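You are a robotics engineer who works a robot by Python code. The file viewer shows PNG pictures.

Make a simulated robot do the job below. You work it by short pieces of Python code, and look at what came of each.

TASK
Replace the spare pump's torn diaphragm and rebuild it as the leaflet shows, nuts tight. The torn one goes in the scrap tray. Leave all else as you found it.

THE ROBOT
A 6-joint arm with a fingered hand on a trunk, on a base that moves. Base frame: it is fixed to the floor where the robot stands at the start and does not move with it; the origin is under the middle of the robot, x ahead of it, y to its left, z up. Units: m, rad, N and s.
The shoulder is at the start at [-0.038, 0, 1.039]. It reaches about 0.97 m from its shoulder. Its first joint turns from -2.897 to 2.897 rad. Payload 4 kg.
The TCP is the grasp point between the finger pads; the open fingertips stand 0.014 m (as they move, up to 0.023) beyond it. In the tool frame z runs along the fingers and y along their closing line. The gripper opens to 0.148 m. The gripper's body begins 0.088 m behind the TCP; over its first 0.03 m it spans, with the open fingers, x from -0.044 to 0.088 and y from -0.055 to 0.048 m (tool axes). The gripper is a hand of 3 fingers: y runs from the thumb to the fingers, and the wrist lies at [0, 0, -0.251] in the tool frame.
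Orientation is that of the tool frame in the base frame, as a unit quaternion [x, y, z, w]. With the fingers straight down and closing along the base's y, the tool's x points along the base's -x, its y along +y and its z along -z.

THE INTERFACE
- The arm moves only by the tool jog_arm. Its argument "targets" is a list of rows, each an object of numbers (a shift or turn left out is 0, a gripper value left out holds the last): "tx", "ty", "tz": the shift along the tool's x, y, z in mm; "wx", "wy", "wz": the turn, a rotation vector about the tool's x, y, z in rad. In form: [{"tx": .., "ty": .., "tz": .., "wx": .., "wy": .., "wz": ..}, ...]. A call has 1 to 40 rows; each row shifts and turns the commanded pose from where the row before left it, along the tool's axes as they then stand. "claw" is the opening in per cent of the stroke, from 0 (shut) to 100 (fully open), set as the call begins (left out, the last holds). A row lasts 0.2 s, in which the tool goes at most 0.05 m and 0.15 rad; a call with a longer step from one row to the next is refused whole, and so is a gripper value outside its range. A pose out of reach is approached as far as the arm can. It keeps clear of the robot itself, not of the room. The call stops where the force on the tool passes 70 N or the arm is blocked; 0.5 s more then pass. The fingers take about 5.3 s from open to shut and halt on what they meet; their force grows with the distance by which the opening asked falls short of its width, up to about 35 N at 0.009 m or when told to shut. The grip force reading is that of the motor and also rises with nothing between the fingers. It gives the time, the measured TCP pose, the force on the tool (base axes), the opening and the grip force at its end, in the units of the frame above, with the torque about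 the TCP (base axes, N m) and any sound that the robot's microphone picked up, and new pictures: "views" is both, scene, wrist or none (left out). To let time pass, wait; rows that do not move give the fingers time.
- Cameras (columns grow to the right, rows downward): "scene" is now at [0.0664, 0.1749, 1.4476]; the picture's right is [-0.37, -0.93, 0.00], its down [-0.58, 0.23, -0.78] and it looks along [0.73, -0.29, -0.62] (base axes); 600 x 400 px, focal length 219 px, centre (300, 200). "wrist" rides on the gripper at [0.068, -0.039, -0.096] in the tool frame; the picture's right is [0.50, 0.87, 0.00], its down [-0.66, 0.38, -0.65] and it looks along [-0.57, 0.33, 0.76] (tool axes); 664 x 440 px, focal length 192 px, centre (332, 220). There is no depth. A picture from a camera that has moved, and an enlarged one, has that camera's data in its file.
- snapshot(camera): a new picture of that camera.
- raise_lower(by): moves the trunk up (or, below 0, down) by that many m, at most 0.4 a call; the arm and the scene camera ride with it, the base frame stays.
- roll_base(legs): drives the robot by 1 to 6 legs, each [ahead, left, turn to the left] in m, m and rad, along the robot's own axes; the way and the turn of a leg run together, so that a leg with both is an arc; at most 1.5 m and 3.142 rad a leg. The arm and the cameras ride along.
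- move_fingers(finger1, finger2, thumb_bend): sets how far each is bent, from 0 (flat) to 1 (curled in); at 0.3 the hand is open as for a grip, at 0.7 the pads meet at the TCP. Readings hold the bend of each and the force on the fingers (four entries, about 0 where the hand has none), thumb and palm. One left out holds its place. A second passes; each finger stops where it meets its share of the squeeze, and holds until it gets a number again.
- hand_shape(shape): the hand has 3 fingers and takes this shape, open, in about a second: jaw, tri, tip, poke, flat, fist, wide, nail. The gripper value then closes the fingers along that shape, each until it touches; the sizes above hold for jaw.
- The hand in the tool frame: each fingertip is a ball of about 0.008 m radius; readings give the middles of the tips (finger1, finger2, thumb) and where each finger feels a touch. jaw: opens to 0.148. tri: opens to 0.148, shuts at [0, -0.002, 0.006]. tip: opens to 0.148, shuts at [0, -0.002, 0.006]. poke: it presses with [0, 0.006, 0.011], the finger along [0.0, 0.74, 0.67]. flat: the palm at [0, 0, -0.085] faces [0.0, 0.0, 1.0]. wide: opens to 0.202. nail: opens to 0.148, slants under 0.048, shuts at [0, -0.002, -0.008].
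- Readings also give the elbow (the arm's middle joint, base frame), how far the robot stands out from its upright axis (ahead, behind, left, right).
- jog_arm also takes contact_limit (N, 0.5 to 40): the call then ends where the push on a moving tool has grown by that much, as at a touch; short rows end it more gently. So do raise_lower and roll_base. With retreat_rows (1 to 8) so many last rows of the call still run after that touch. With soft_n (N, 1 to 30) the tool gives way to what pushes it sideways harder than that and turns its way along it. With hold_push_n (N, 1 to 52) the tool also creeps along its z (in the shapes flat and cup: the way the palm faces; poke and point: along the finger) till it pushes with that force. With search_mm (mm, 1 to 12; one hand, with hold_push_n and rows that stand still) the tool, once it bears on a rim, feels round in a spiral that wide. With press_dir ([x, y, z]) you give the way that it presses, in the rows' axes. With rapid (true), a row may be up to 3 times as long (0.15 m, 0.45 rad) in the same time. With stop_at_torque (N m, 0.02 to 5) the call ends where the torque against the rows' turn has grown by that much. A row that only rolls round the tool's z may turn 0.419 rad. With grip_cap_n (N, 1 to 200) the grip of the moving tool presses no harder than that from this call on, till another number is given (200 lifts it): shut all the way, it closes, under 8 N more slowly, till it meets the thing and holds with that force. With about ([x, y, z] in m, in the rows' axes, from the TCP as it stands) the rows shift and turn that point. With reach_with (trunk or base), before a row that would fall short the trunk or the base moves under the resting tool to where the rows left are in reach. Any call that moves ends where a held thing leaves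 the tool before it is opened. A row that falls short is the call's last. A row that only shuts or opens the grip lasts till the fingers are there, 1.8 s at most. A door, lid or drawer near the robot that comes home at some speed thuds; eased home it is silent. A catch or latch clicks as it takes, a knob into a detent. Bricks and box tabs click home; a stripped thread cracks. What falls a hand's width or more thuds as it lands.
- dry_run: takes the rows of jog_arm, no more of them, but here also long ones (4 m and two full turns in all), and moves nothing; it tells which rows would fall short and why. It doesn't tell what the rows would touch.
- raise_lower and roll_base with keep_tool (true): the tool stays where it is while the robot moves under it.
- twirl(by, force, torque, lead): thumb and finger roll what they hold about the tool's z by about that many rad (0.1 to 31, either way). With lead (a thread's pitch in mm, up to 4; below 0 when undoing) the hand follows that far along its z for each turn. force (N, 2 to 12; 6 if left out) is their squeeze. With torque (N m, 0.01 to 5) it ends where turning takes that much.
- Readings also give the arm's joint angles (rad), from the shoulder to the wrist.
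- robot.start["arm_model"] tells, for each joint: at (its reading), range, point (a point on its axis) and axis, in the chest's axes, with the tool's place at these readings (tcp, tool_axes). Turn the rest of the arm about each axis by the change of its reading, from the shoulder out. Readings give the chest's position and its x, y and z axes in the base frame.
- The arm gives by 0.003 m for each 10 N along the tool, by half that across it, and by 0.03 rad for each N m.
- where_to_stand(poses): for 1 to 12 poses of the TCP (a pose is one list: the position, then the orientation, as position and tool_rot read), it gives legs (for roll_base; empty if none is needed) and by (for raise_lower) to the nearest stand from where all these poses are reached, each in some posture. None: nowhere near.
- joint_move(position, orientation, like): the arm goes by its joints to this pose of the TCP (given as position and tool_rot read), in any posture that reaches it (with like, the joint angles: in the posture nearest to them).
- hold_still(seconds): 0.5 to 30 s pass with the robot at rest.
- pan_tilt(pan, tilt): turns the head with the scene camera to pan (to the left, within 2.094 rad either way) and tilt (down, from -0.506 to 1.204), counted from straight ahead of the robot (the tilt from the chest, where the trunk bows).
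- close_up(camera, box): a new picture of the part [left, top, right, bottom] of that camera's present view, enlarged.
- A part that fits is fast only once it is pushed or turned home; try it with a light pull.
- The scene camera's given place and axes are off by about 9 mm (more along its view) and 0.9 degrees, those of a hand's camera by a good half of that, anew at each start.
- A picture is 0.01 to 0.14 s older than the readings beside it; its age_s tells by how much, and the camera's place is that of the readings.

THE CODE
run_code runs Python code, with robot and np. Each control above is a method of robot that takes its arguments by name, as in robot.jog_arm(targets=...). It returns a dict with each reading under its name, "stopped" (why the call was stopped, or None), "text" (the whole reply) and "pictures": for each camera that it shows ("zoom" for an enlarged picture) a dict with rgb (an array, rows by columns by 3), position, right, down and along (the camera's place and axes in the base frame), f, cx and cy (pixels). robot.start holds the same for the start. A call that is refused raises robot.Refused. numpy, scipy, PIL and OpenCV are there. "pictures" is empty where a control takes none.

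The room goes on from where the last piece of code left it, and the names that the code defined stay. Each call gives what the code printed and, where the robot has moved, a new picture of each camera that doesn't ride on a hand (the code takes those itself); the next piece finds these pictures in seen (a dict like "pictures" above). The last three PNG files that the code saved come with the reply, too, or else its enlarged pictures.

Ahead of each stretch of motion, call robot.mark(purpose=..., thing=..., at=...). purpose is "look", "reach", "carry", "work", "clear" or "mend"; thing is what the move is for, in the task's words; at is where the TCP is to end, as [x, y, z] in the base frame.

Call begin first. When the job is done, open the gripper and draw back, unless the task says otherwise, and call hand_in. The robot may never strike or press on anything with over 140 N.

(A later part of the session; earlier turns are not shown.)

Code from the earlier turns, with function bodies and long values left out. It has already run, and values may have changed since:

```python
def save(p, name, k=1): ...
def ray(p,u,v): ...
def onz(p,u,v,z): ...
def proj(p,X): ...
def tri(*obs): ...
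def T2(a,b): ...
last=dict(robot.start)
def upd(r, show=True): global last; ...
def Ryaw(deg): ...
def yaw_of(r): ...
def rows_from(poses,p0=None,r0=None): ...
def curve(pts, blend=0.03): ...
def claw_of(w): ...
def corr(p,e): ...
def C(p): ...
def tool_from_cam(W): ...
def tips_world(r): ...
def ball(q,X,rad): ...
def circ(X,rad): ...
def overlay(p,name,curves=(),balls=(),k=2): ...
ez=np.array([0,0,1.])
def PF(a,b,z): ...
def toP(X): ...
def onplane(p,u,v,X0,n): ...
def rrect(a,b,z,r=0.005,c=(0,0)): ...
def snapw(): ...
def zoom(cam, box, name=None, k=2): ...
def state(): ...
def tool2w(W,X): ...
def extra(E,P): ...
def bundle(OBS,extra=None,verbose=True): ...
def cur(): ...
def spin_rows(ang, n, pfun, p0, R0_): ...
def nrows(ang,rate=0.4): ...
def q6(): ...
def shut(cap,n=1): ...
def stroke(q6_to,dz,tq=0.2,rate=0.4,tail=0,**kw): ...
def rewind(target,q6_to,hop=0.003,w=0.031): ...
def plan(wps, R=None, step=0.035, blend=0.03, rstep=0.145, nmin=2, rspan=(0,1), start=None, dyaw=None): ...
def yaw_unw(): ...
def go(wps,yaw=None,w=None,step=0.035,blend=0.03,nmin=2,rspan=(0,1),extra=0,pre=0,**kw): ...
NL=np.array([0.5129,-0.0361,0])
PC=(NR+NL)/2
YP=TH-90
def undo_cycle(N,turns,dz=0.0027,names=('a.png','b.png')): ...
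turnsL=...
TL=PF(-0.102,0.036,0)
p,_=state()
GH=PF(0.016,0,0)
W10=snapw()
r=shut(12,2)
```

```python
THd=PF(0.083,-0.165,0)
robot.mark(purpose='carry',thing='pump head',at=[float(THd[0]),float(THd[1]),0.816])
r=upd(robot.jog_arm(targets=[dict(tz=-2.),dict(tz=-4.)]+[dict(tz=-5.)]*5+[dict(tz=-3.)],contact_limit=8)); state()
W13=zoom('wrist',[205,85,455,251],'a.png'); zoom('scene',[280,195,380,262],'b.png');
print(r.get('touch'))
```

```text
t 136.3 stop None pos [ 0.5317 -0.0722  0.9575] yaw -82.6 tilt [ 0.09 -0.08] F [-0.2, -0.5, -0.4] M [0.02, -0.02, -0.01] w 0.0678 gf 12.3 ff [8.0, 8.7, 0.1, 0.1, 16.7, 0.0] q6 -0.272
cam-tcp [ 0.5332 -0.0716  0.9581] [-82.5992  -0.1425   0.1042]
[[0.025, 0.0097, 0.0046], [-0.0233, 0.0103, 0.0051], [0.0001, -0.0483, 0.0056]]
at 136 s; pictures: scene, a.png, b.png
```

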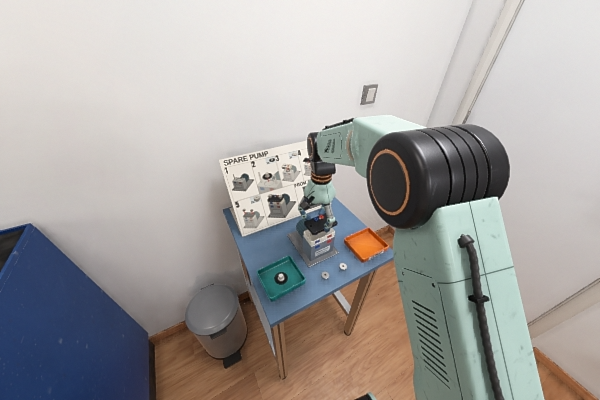

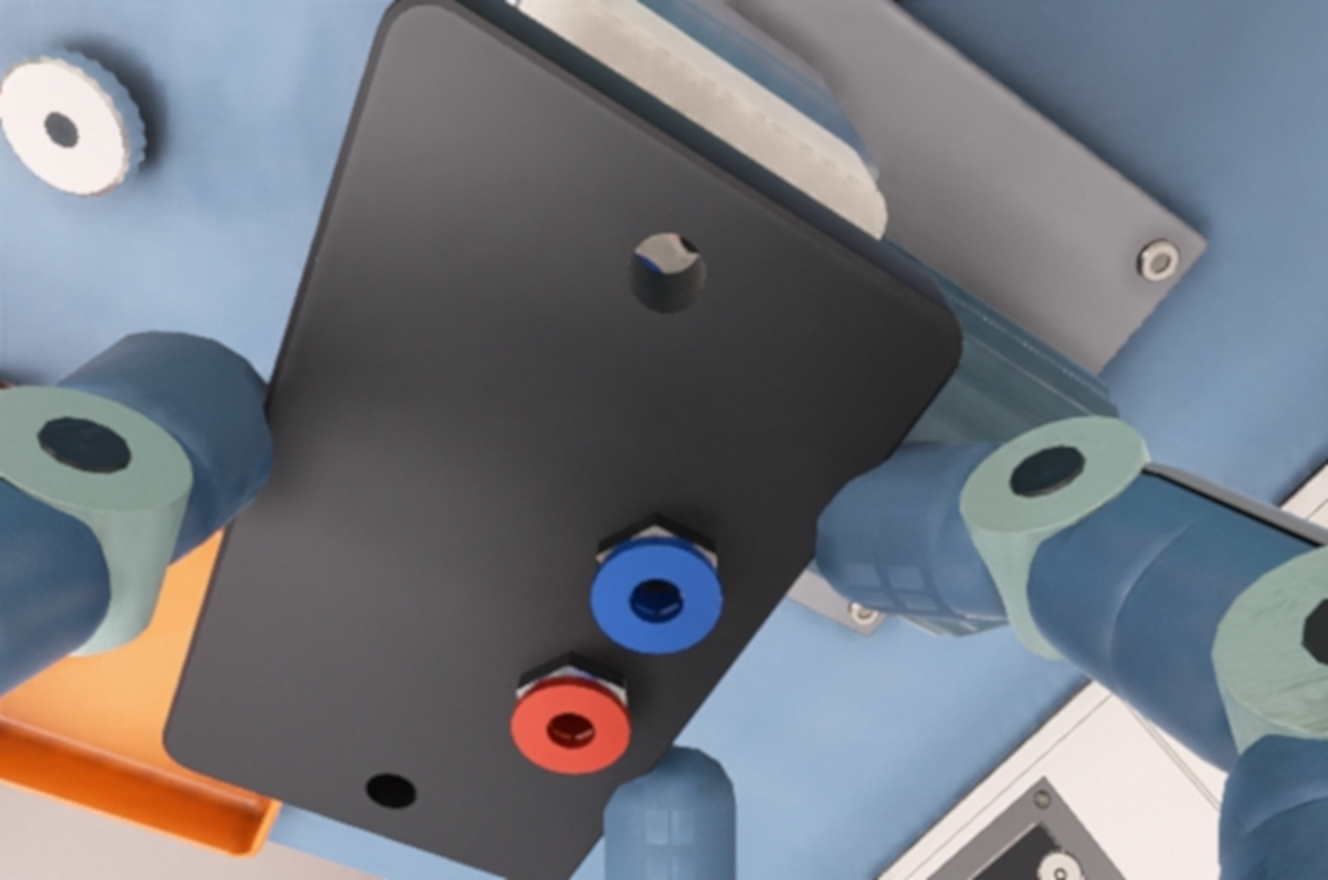

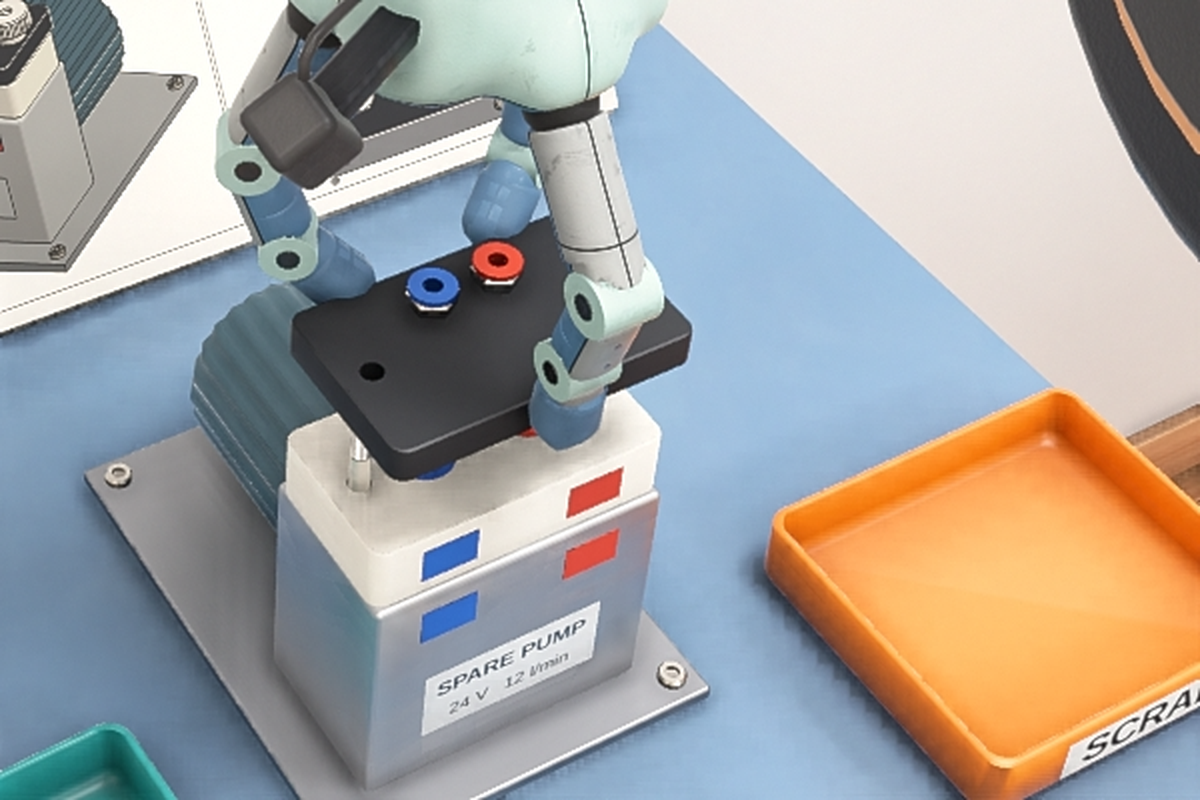

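```python
r=go([GH+[0,0,0.968],THd+[0,0,0.968],THd+[0,0,0.825]],YP,blend=0.05,step=0.03)
assert not r['stopped']
r=go([THd+[0,0,0.811]],step=0.002,contact_limit=3)
p,_=state(); print(r.get('touch'))
zoom('wrist',[205,75,455,251],'a.png',1)
assert r['stopped'] and p[2]<0.821
robot.mark(purpose='clear',thing='pump head',at=[float(x) for x in p])
r=upd(robot.jog_arm(targets=[dict(tx=0.)],claw=claw_of(0.102)))
WtH=zoom('wrist',[205,75,455,251],'a.png',2); pTH=cur()[0]
robot.mark(purpose='reach',thing='valve plate',at=[float(GH[0]),float(GH[1]),0.906])
r=go([THd+[0,0,0.975],GH+[0,0,0.975],GH+[0,0,0.945]],YP,blend=0.035)
state(); W14=zoom('wrist',[190,20,470,235],'b.png'); S14=zoom('scene',[270,195,400,290],'c.png')
```

```text
t 139.5 stop None pos [ 0.6224 -0.2249  0.8235] yaw -82.6 tilt [ 0.09 -0.08] F [0.1, 0.5, -1.2] M [0.01, -0.02, 0.05] w 0.0679 gf 12.1 ff [7.4, 8.7, 0.1, 0.0, 16.3, 0.0] q6 -0.483
t 141.8 stop stopped in row 9: the force on the tool changed by as much as was asked; the commanded pose now lies on the row's line, as far along as the tool got pos [ 0.6195 -0.2295  0.8162] yaw -82.6 tilt [-0.08 -0.09] F [0.8, 0.6, -0.3] M [0.01, 0.01, 0.03] w 0.0679 gf 12.2 ff [7.4, 9.0, 0.0, 0.0, 16.2, 0.0] q6 -0.487
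cam-tcp [ 0.6205 -0.2282  0.8162] [-82.5816  -0.1159  -0.0844]
[[0.0249, 0.0089, 0.0048], [-0.0237, 0.0102, 0.0043], [0.0001, -0.0484, 0.0055]]
t 143.2 stop None pos [ 0.6196 -0.2295  0.816 ] yaw -82.6 tilt [ 0.01 -0.16] F [-0.4, 0.3, 0.3] M [0.0, 0.0, 0.02] w 0.1041 gf 0.1 ff [0.0, 0.0, 0.0, 0.0, 0.0, 0.1] q6 -0.487
t 146.4 stop None pos [ 0.5338 -0.0717  0.9433] yaw -82.6 tilt [ 0.09 -0.08] F [-0.1, 0.5, 0.0] M [0.0, 0.02, 0.0] w 0.1027 gf 0.1 ff [0.0, 0.1, 0.0, 0.0, 0.1, 0.0] q6 -0.274
cam-tcp [ 0.5344 -0.0724  0.9432] [-82.5982  -0.0986   0.1414]
at 146 s; pictures: scene, a.png, b.png, c.png
```

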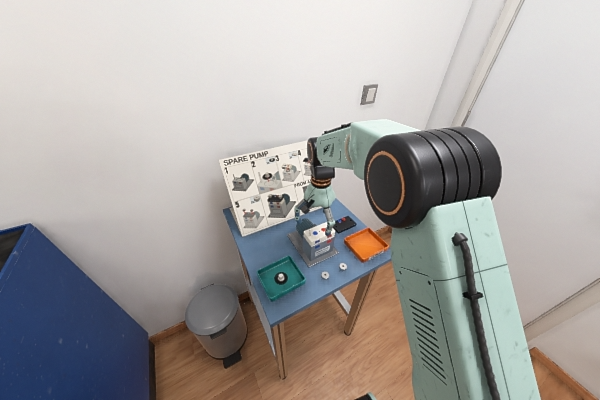

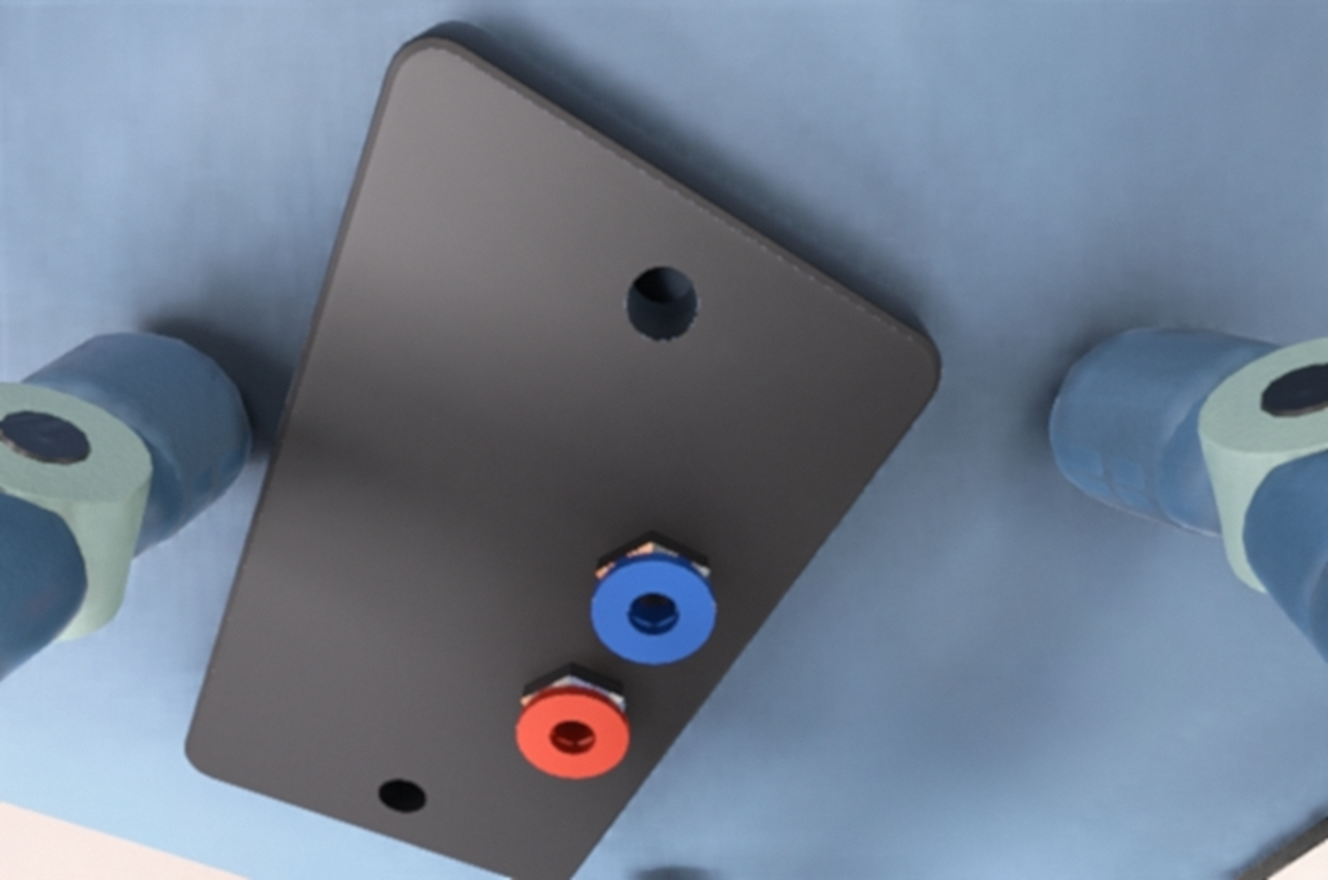

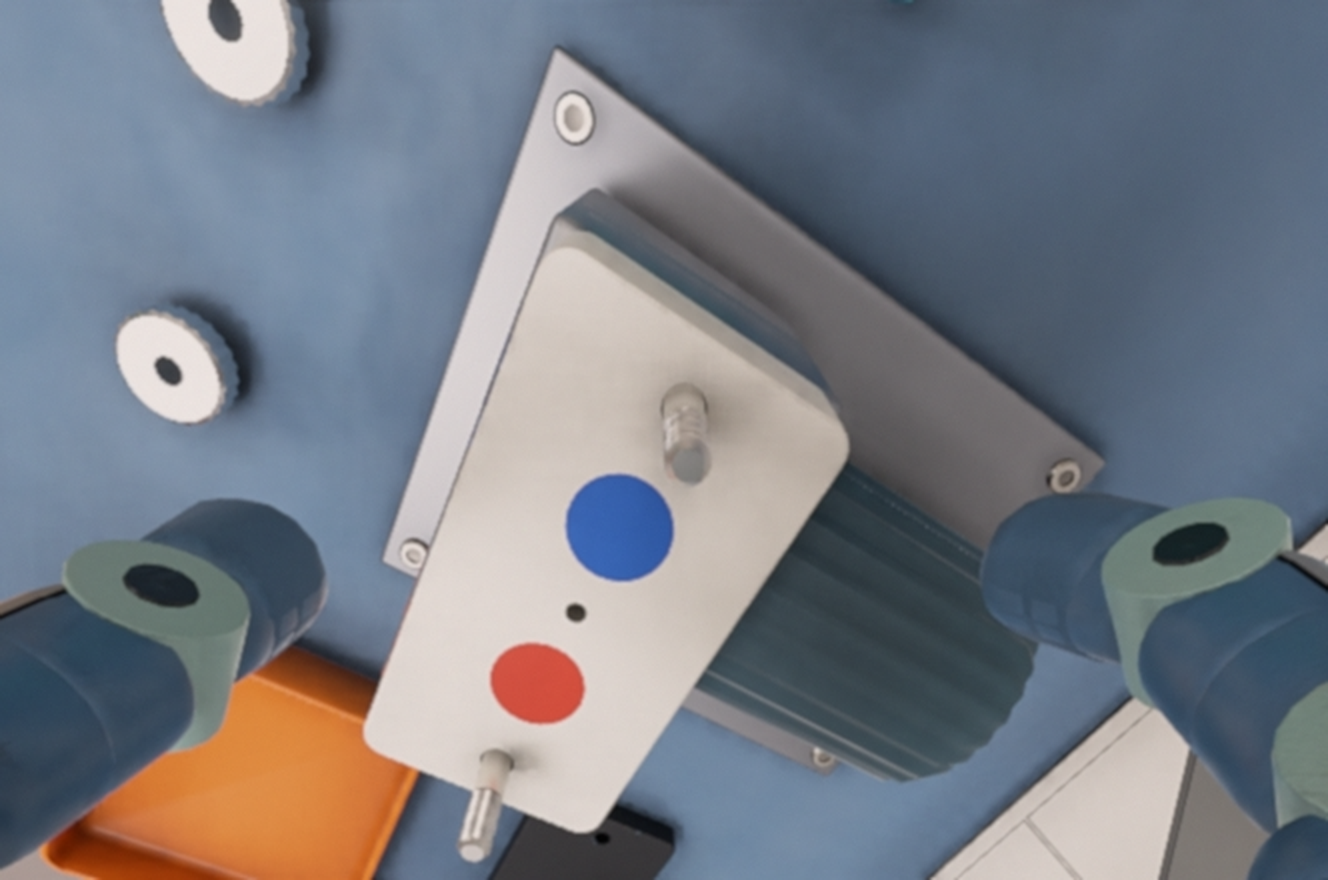

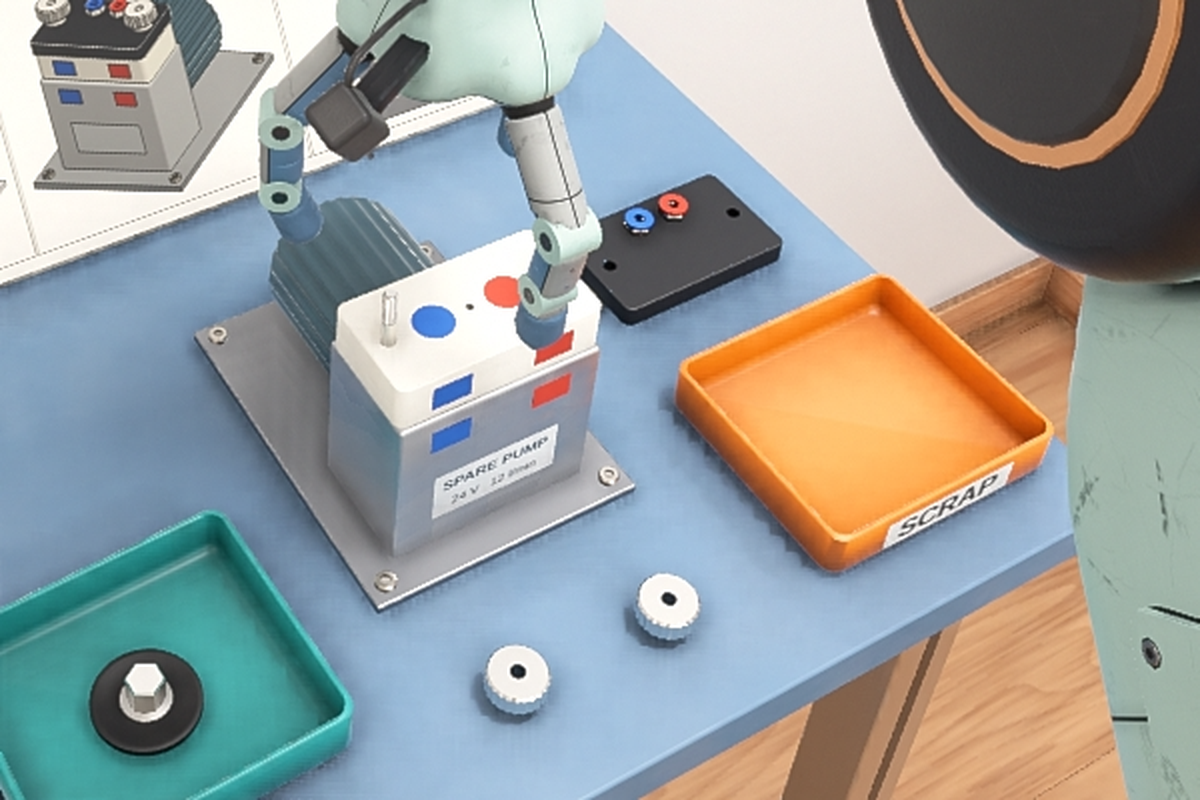

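```python
GV=PF(0.0125,0,0)
r=go([GV+[0,0,0.9055]],YP,w=0.090,step=0.005,contact_limit=5); state()
assert not r['stopped']
W15=zoom('wrist',[205,75,455,251])
r=shut(12,2); state(); print(r.get('touch'),r['bend'],r.get('mean force'))
W16=zoom('wrist',[205,75,455,251],'a.png')
assert r['grip_force']>6 and len(r['touch'])==3
TV=PF(0.100,0.145,0)
robot.mark(purpose='carry',thing='valve plate',at=[float(TV[0]),float(TV[1]),0.820])
r=upd(robot.jog_arm(targets=[dict(tz=-2.),dict(tz=-4.)]+[dict(tz=-5.)]*10+[dict(tz=-3.)],contact_limit=10)); state()
W17=zoom('wrist',[205,75,455,251],'b.png'); zoom('scene',[280,195,380,262],'c.png');
print(r.get('touch'))
```

```text
t 148.9 stop None pos [ 0.5289 -0.0718  0.906 ] yaw -82.1 tilt [-0.18  0.31] F [0.4, 0.0, 0.0] M [-0.02, 0.01, 0.0] w 0.0894 gf 0.1 ff [0.1, 0.0, 0.0, 0.0, 0.1, 0.1] q6 -0.29
cam-tcp [ 0.5295 -0.0718  0.9067] [-82.1503   0.3674  -0.1308]
t 152.3 stop None pos [ 0.528  -0.0707  0.9063] yaw -82.1 tilt [-0.18  0.31] F [3.2, 1.3, -0.1] M [0.03, 0.04, -0.01] w 0.0614 gf 11.9 ff [9.6, 6.4, 0.0, 0.0, 13.3, 0.0] q6 -0.288
cam-tcp [ 0.5286 -0.0702  0.9067] [-82.1663   0.3775  -0.1245]
[[0.0229, 0.0137, 0.0047], [-0.0281, 0.0141, 0.0047], [-0.0002, -0.0386, 0.0055]] [0.58, 0.57, 0.51] [1.07, 1.1, 0.08]
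t 155.4 stop None pos [ 0.5293 -0.0714  0.965 ] yaw -82.1 tilt [-0.18  0.31] F [-0.3, -0.2, -0.9] M [-0.02, -0.04, -0.02] w 0.0617 gf 12.1 ff [10.2, 6.7, 0.0, 0.1, 17.1, 0.1] q6 -0.288
cam-tcp [ 0.5302 -0.0714  0.9647] [-82.1589   0.385   -0.1092]
[[0.0221, 0.0108, 0.0061], [-0.0288, 0.0103, 0.0055], [-0.0003, -0.041, 0.0053]]
at 155 s; pictures: scene, a.png, b.png, c.png
```

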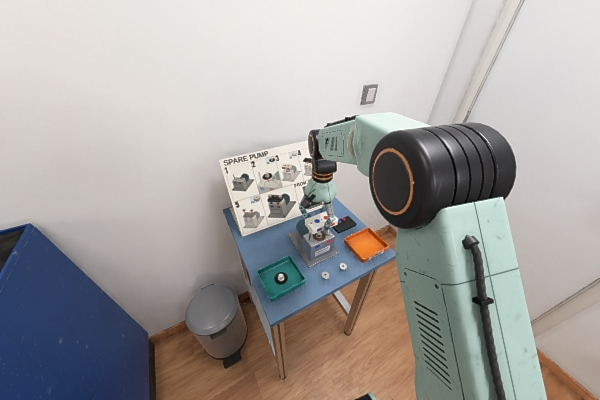

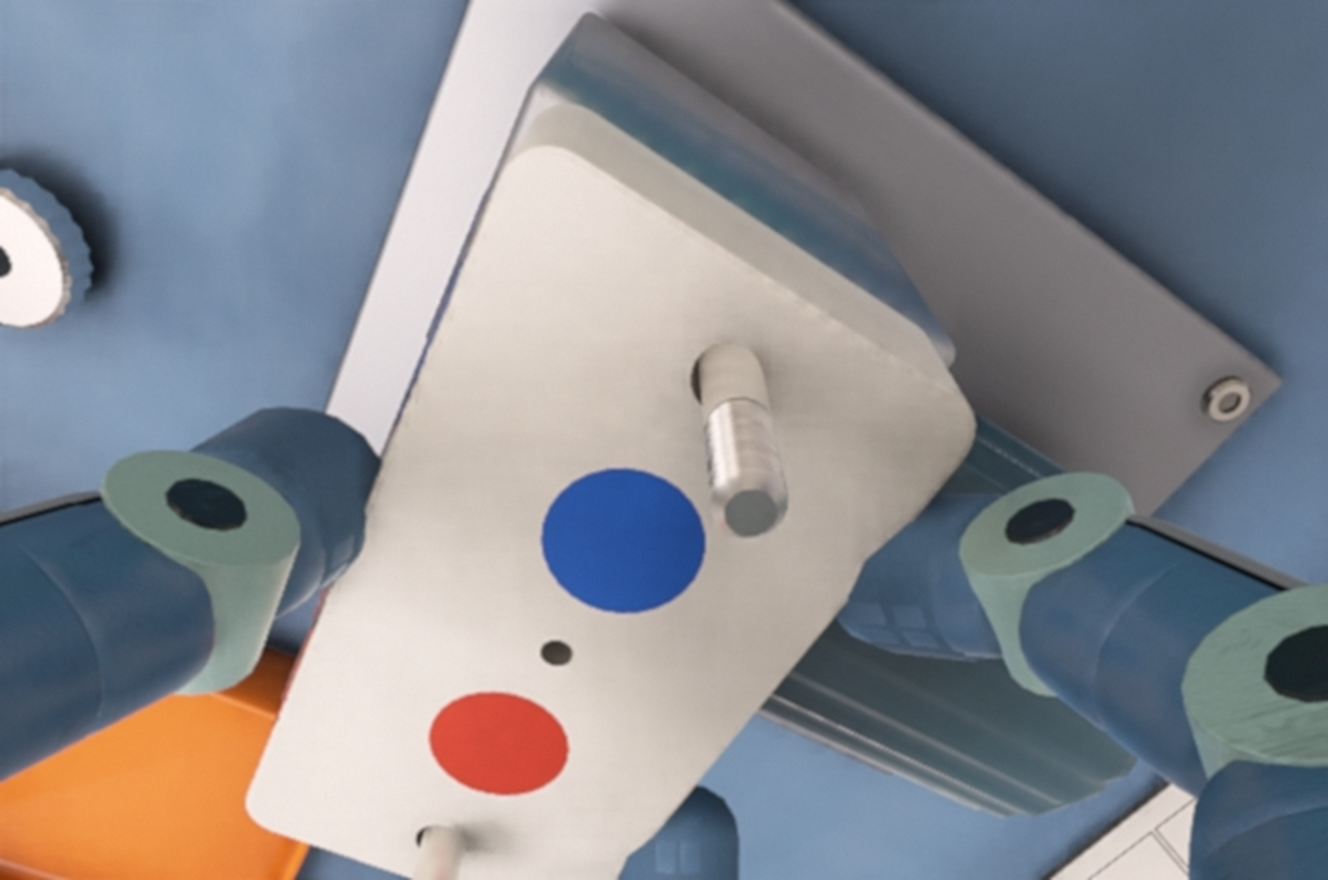

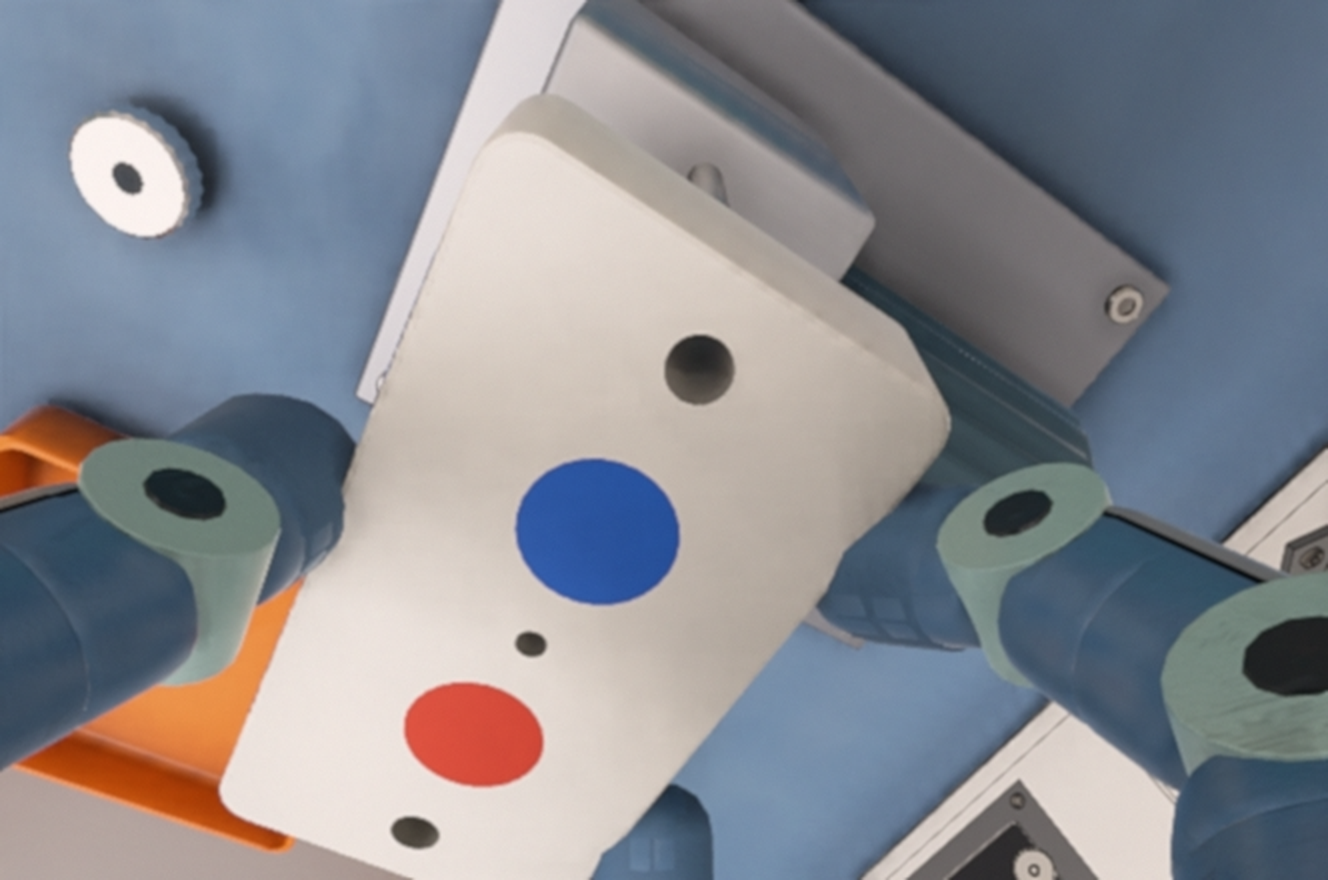

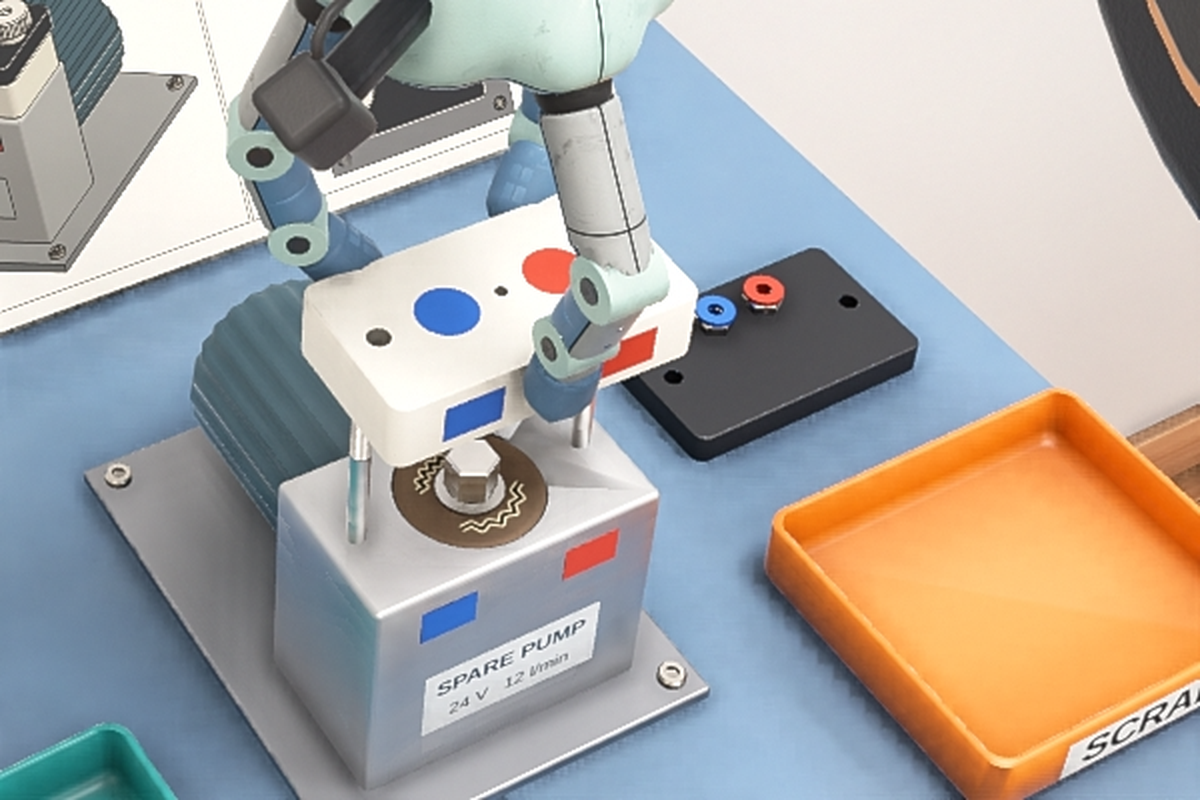

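```python
r=go([GV+[0,0,0.972],TV+[0,0,0.972],TV+[0,0,0.829]],YP,blend=0.05,step=0.03)
assert not r['stopped']
r=upd(robot.jog_arm(targets=[dict(tz=1.6)]*8,contact_limit=3))
p,_=state(); print(r.get('touch'))
assert r['stopped'] and p[2]<0.825
robot.mark(purpose='clear',thing='valve plate',at=[float(x) for x in p])
r=upd(robot.jog_arm(targets=[dict(tx=0.)],claw=claw_of(0.090)))
WtV=zoom('wrist',[205,75,455,251],'a.png',2); pTV=cur()[0]
S18=zoom('scene',[296,218,346,251],'b.png'); S18b=zoom('scene',[256,258,306,291],'c.png')
```

```text
t 158.6 stop None pos [0.5961 0.0827 0.8291] yaw -82.8 tilt [0.23 0.26] F [0.0, -0.5, -0.6] M [0.04, -0.01, -0.02] w 0.0618 gf 11.4 ff [10.1, 6.8, 0.1, 0.0, 16.8, 0.1] q6 0.016
t 160.6 stop stopped in row 7: the force on the tool changed by as much as was asked; the commanded pose now lies on the row's line, as far along as the tool got pos [0.5971 0.0826 0.8223] yaw -82.8 tilt [0.07 0.25] F [-0.4, -0.4, -0.7] M [0.0, 0.01, -0.01] w 0.0622 gf 11.8 ff [10.0, 6.7, 0.0, 0.1, 16.7, 0.0] q6 0.016
cam-tcp [0.5973 0.083  0.8222] [-82.7581   0.2077   0.1268]
[[0.0229, 0.0102, 0.0058], [-0.0292, 0.0093, 0.0051], [0.0, -0.0409, 0.0059]]
t 161.9 stop None pos [0.5971 0.0827 0.8223] yaw -82.8 tilt [0.23 0.26] F [-0.4, 0.2, -0.3] M [0.04, -0.03, -0.02] w 0.0923 gf 0.1 ff [0.0, 0.0, 0.0, 0.0, 0.0, 0.0] q6 0.016
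at 162 s; pictures: scene, a.png, b.png, c.png
```

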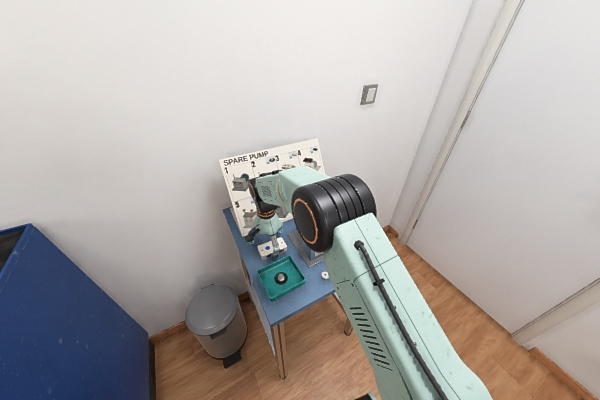

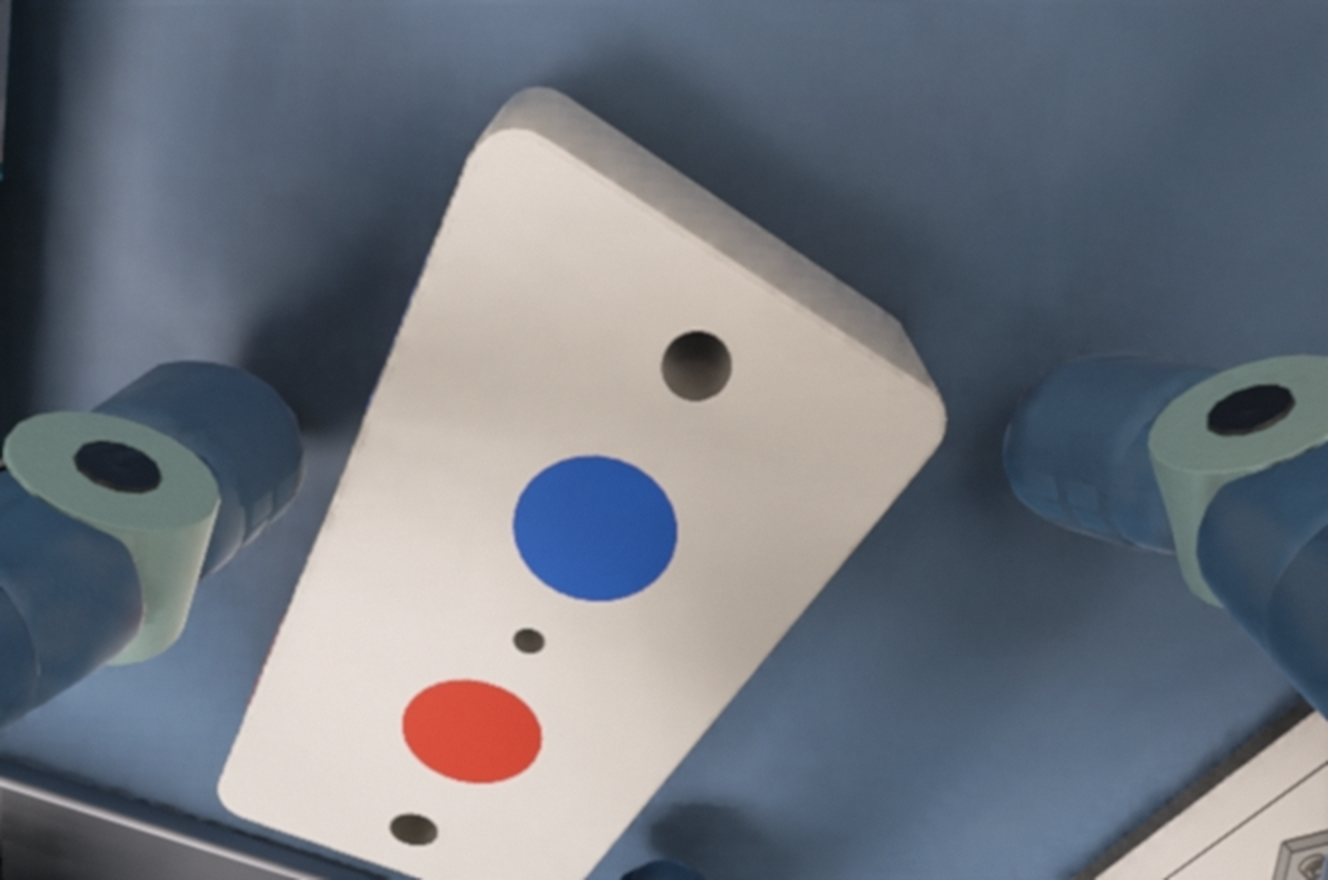

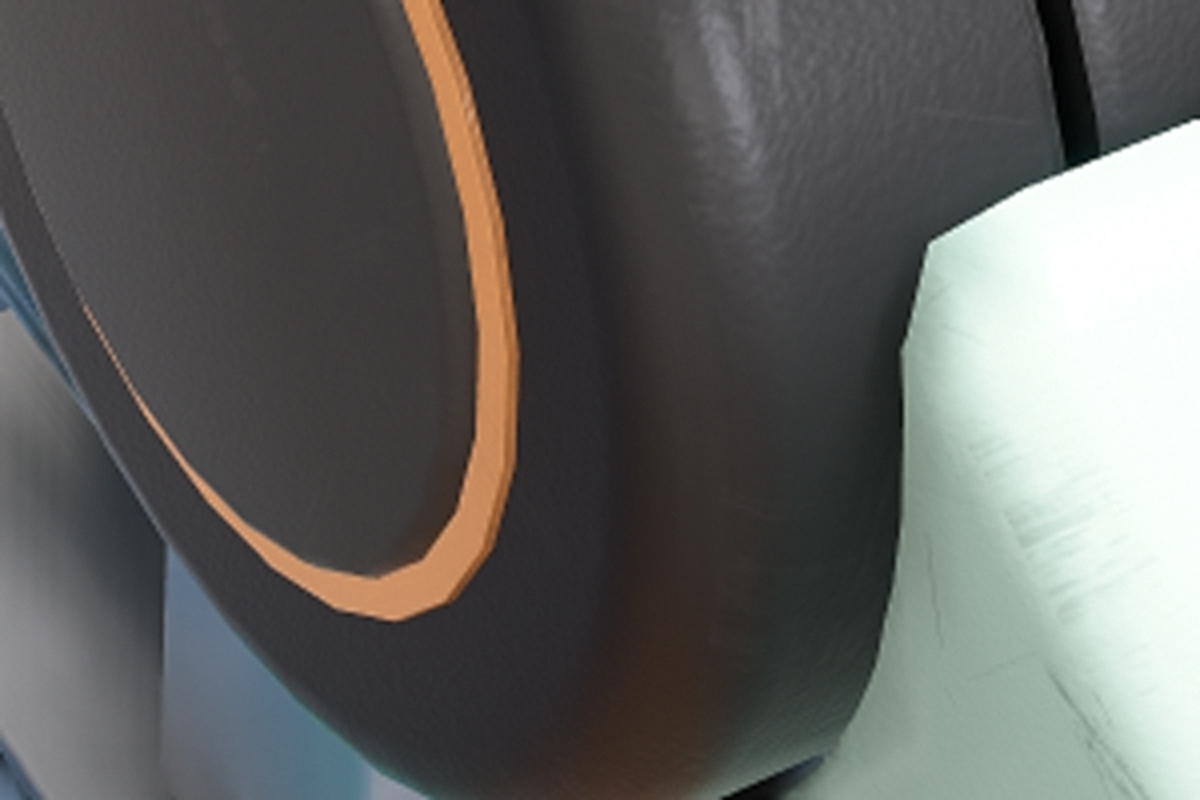

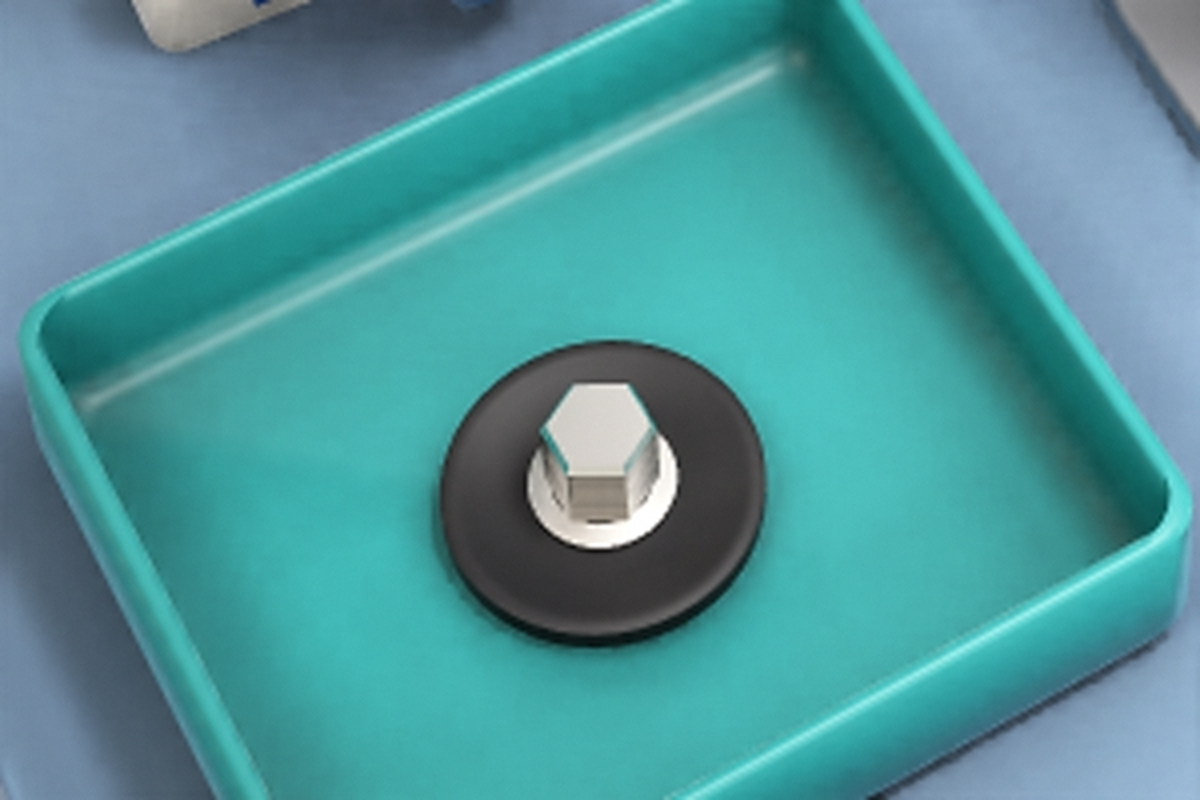

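```python
Sx=zoom('scene',[280,195,380,262])
def hexinfo(p,pts,z):
    X=np.array([onplane(p,u,v,np.array([0,0,z]),ez) for u,v in pts]); c=X.mean(0); d=X-c
    a=np.degrees(np.angle(np.mean(np.exp(6j*np.arctan2(d[:,1],d[:,0]))))/6)
    print('centre',c,toP(c),'corner radius',np.linalg.norm(d,axis=1).mean(),'flat normal at',(a+30)%60); return c,(a+30)%60
hexinfo(S18b,[(572,384),(628,384),(654,429),(624,474),(569,474),(543,429)],0.8233)
for z in (0.901,0.903,0.905): hexinfo(Sx,[(445,456),(457,440),(486,441),(501,459),(488,476),(460,475)],z)
for z in (0.806,0.808,0.81):
    X=np.array([onplane(S18b,u,v,np.array([0,0,z]),ez) for u,v in ((440,495),(767,485),(608,339),(598,638))]); print(z,X.mean(0),np.linalg.norm(X-X.mean(0),axis=1))
    X=np.array([onplane(S18b,u,v,np.array([0,0,z]),ez) for u,v in ((527,482),(679,476))]); print('  washer',X.mean(0),np.linalg.norm(X-X.mean(0),axis=1))
for z in (0.886,0.887,0.888):
    X=np.array([onplane(Sx,u,v,np.array([0,0,z]),ez) for u,v in ((391,487),(549,492))]); print(z,toP(X.mean(0)),np.linalg.norm(X-X.mean(0),axis=1))
print([toP(onplane(S14,u,v,np.array([0,0,0.825]),ez)) for u,v in ((678,366),(880,272),(1057,427),(838,549))])
```

```text
centre [0.4579 0.0848 0.8233] [-0.0387  0.165   0.8233] corner radius 0.0075689095111146154 flat normal at 39.81589923154219
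centre [ 0.5165 -0.073   0.901 ] [-0.0012  0.0009  0.901 ] corner radius 0.007823280149609394 flat normal at 36.65873214536975
centre [ 0.5149 -0.0721  0.903 ] [-0.0027  0.0021  0.903 ] corner radius 0.007794932248457923 flat normal at 36.658732145369854
centre [ 0.5133 -0.0711  0.905 ] [-0.0042  0.0032  0.905 ] corner radius 0.007766584347306476 flat normal at 36.65873214536968
0.806 [0.4598 0.0843 0.806 ] [0.0221 0.0222 0.0228 0.0221]
  washer [0.4611 0.0839 0.806 ] [0.0103 0.0103]
0.808 [0.4586 0.0846 0.808 ] [0.022  0.0221 0.0228 0.022 ]
  washer [0.4599 0.0842 0.808 ] [0.0103 0.0103]
0.81 [0.4574 0.0849 0.81  ] [0.022  0.022  0.0227 0.0219]
  washer [0.4587 0.0845 0.81  ] [0.0102 0.0102]
0.886 [ 0.    -0.     0.886] [0.0227 0.0227]
0.887 [-0.0007  0.0005  0.887 ] [0.0226 0.0226]
0.888 [-0.0014  0.0011  0.888 ] [0.0226 0.0226]
[array([-0.0111, -0.11  ,  0.825 ]), array([-0.0099, -0.2303,  0.825 ]), array([-0.1169, -0.2335,  0.825 ]), array([-0.1199, -0.1069,  0.825 ])]
at 162 s; pictures: 249_zoom.png
```

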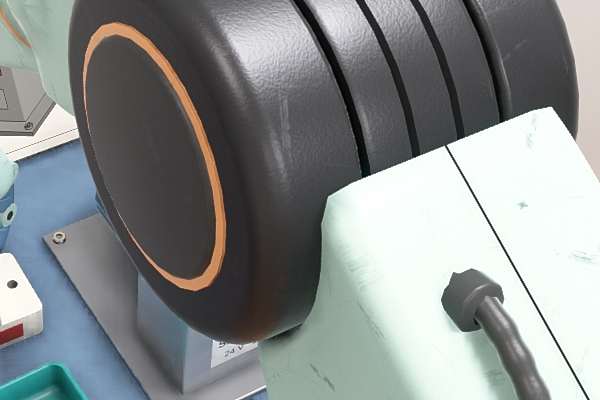

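```python
robot.mark(purpose='reach',thing='torn diaphragm',at=[float(PC[0]),float(PC[1]),0.9015])
r=go([TV+[0,0,0.975],PC+[0,0,0.975],PC+[0,0,0.953]],YP,blend=0.035)
state(); W19=zoom('wrist',[200,20,480,215],'a.png'); W19b=zoom('wrist',[270,105,400,215],'b.png'); S19=zoom('scene',[285,205,355,262],'c.png')
```

```text
t 165.0 stop None pos [ 0.5192 -0.0738  0.9547] yaw -82.1 tilt [-0.16 -0.01] F [0.5, 0.7, -0.6] M [0.02, -0.01, 0.0] w 0.0916 gf 0.0 ff [0.0, 0.0, 0.0, 0.1, 0.0, 0.1] q6 -0.286
cam-tcp [ 0.5201 -0.0732  0.9549] [-82.1726   0.0171  -0.1686]
at 165 s; pictures: scene, a.png, b.png, c.png
```

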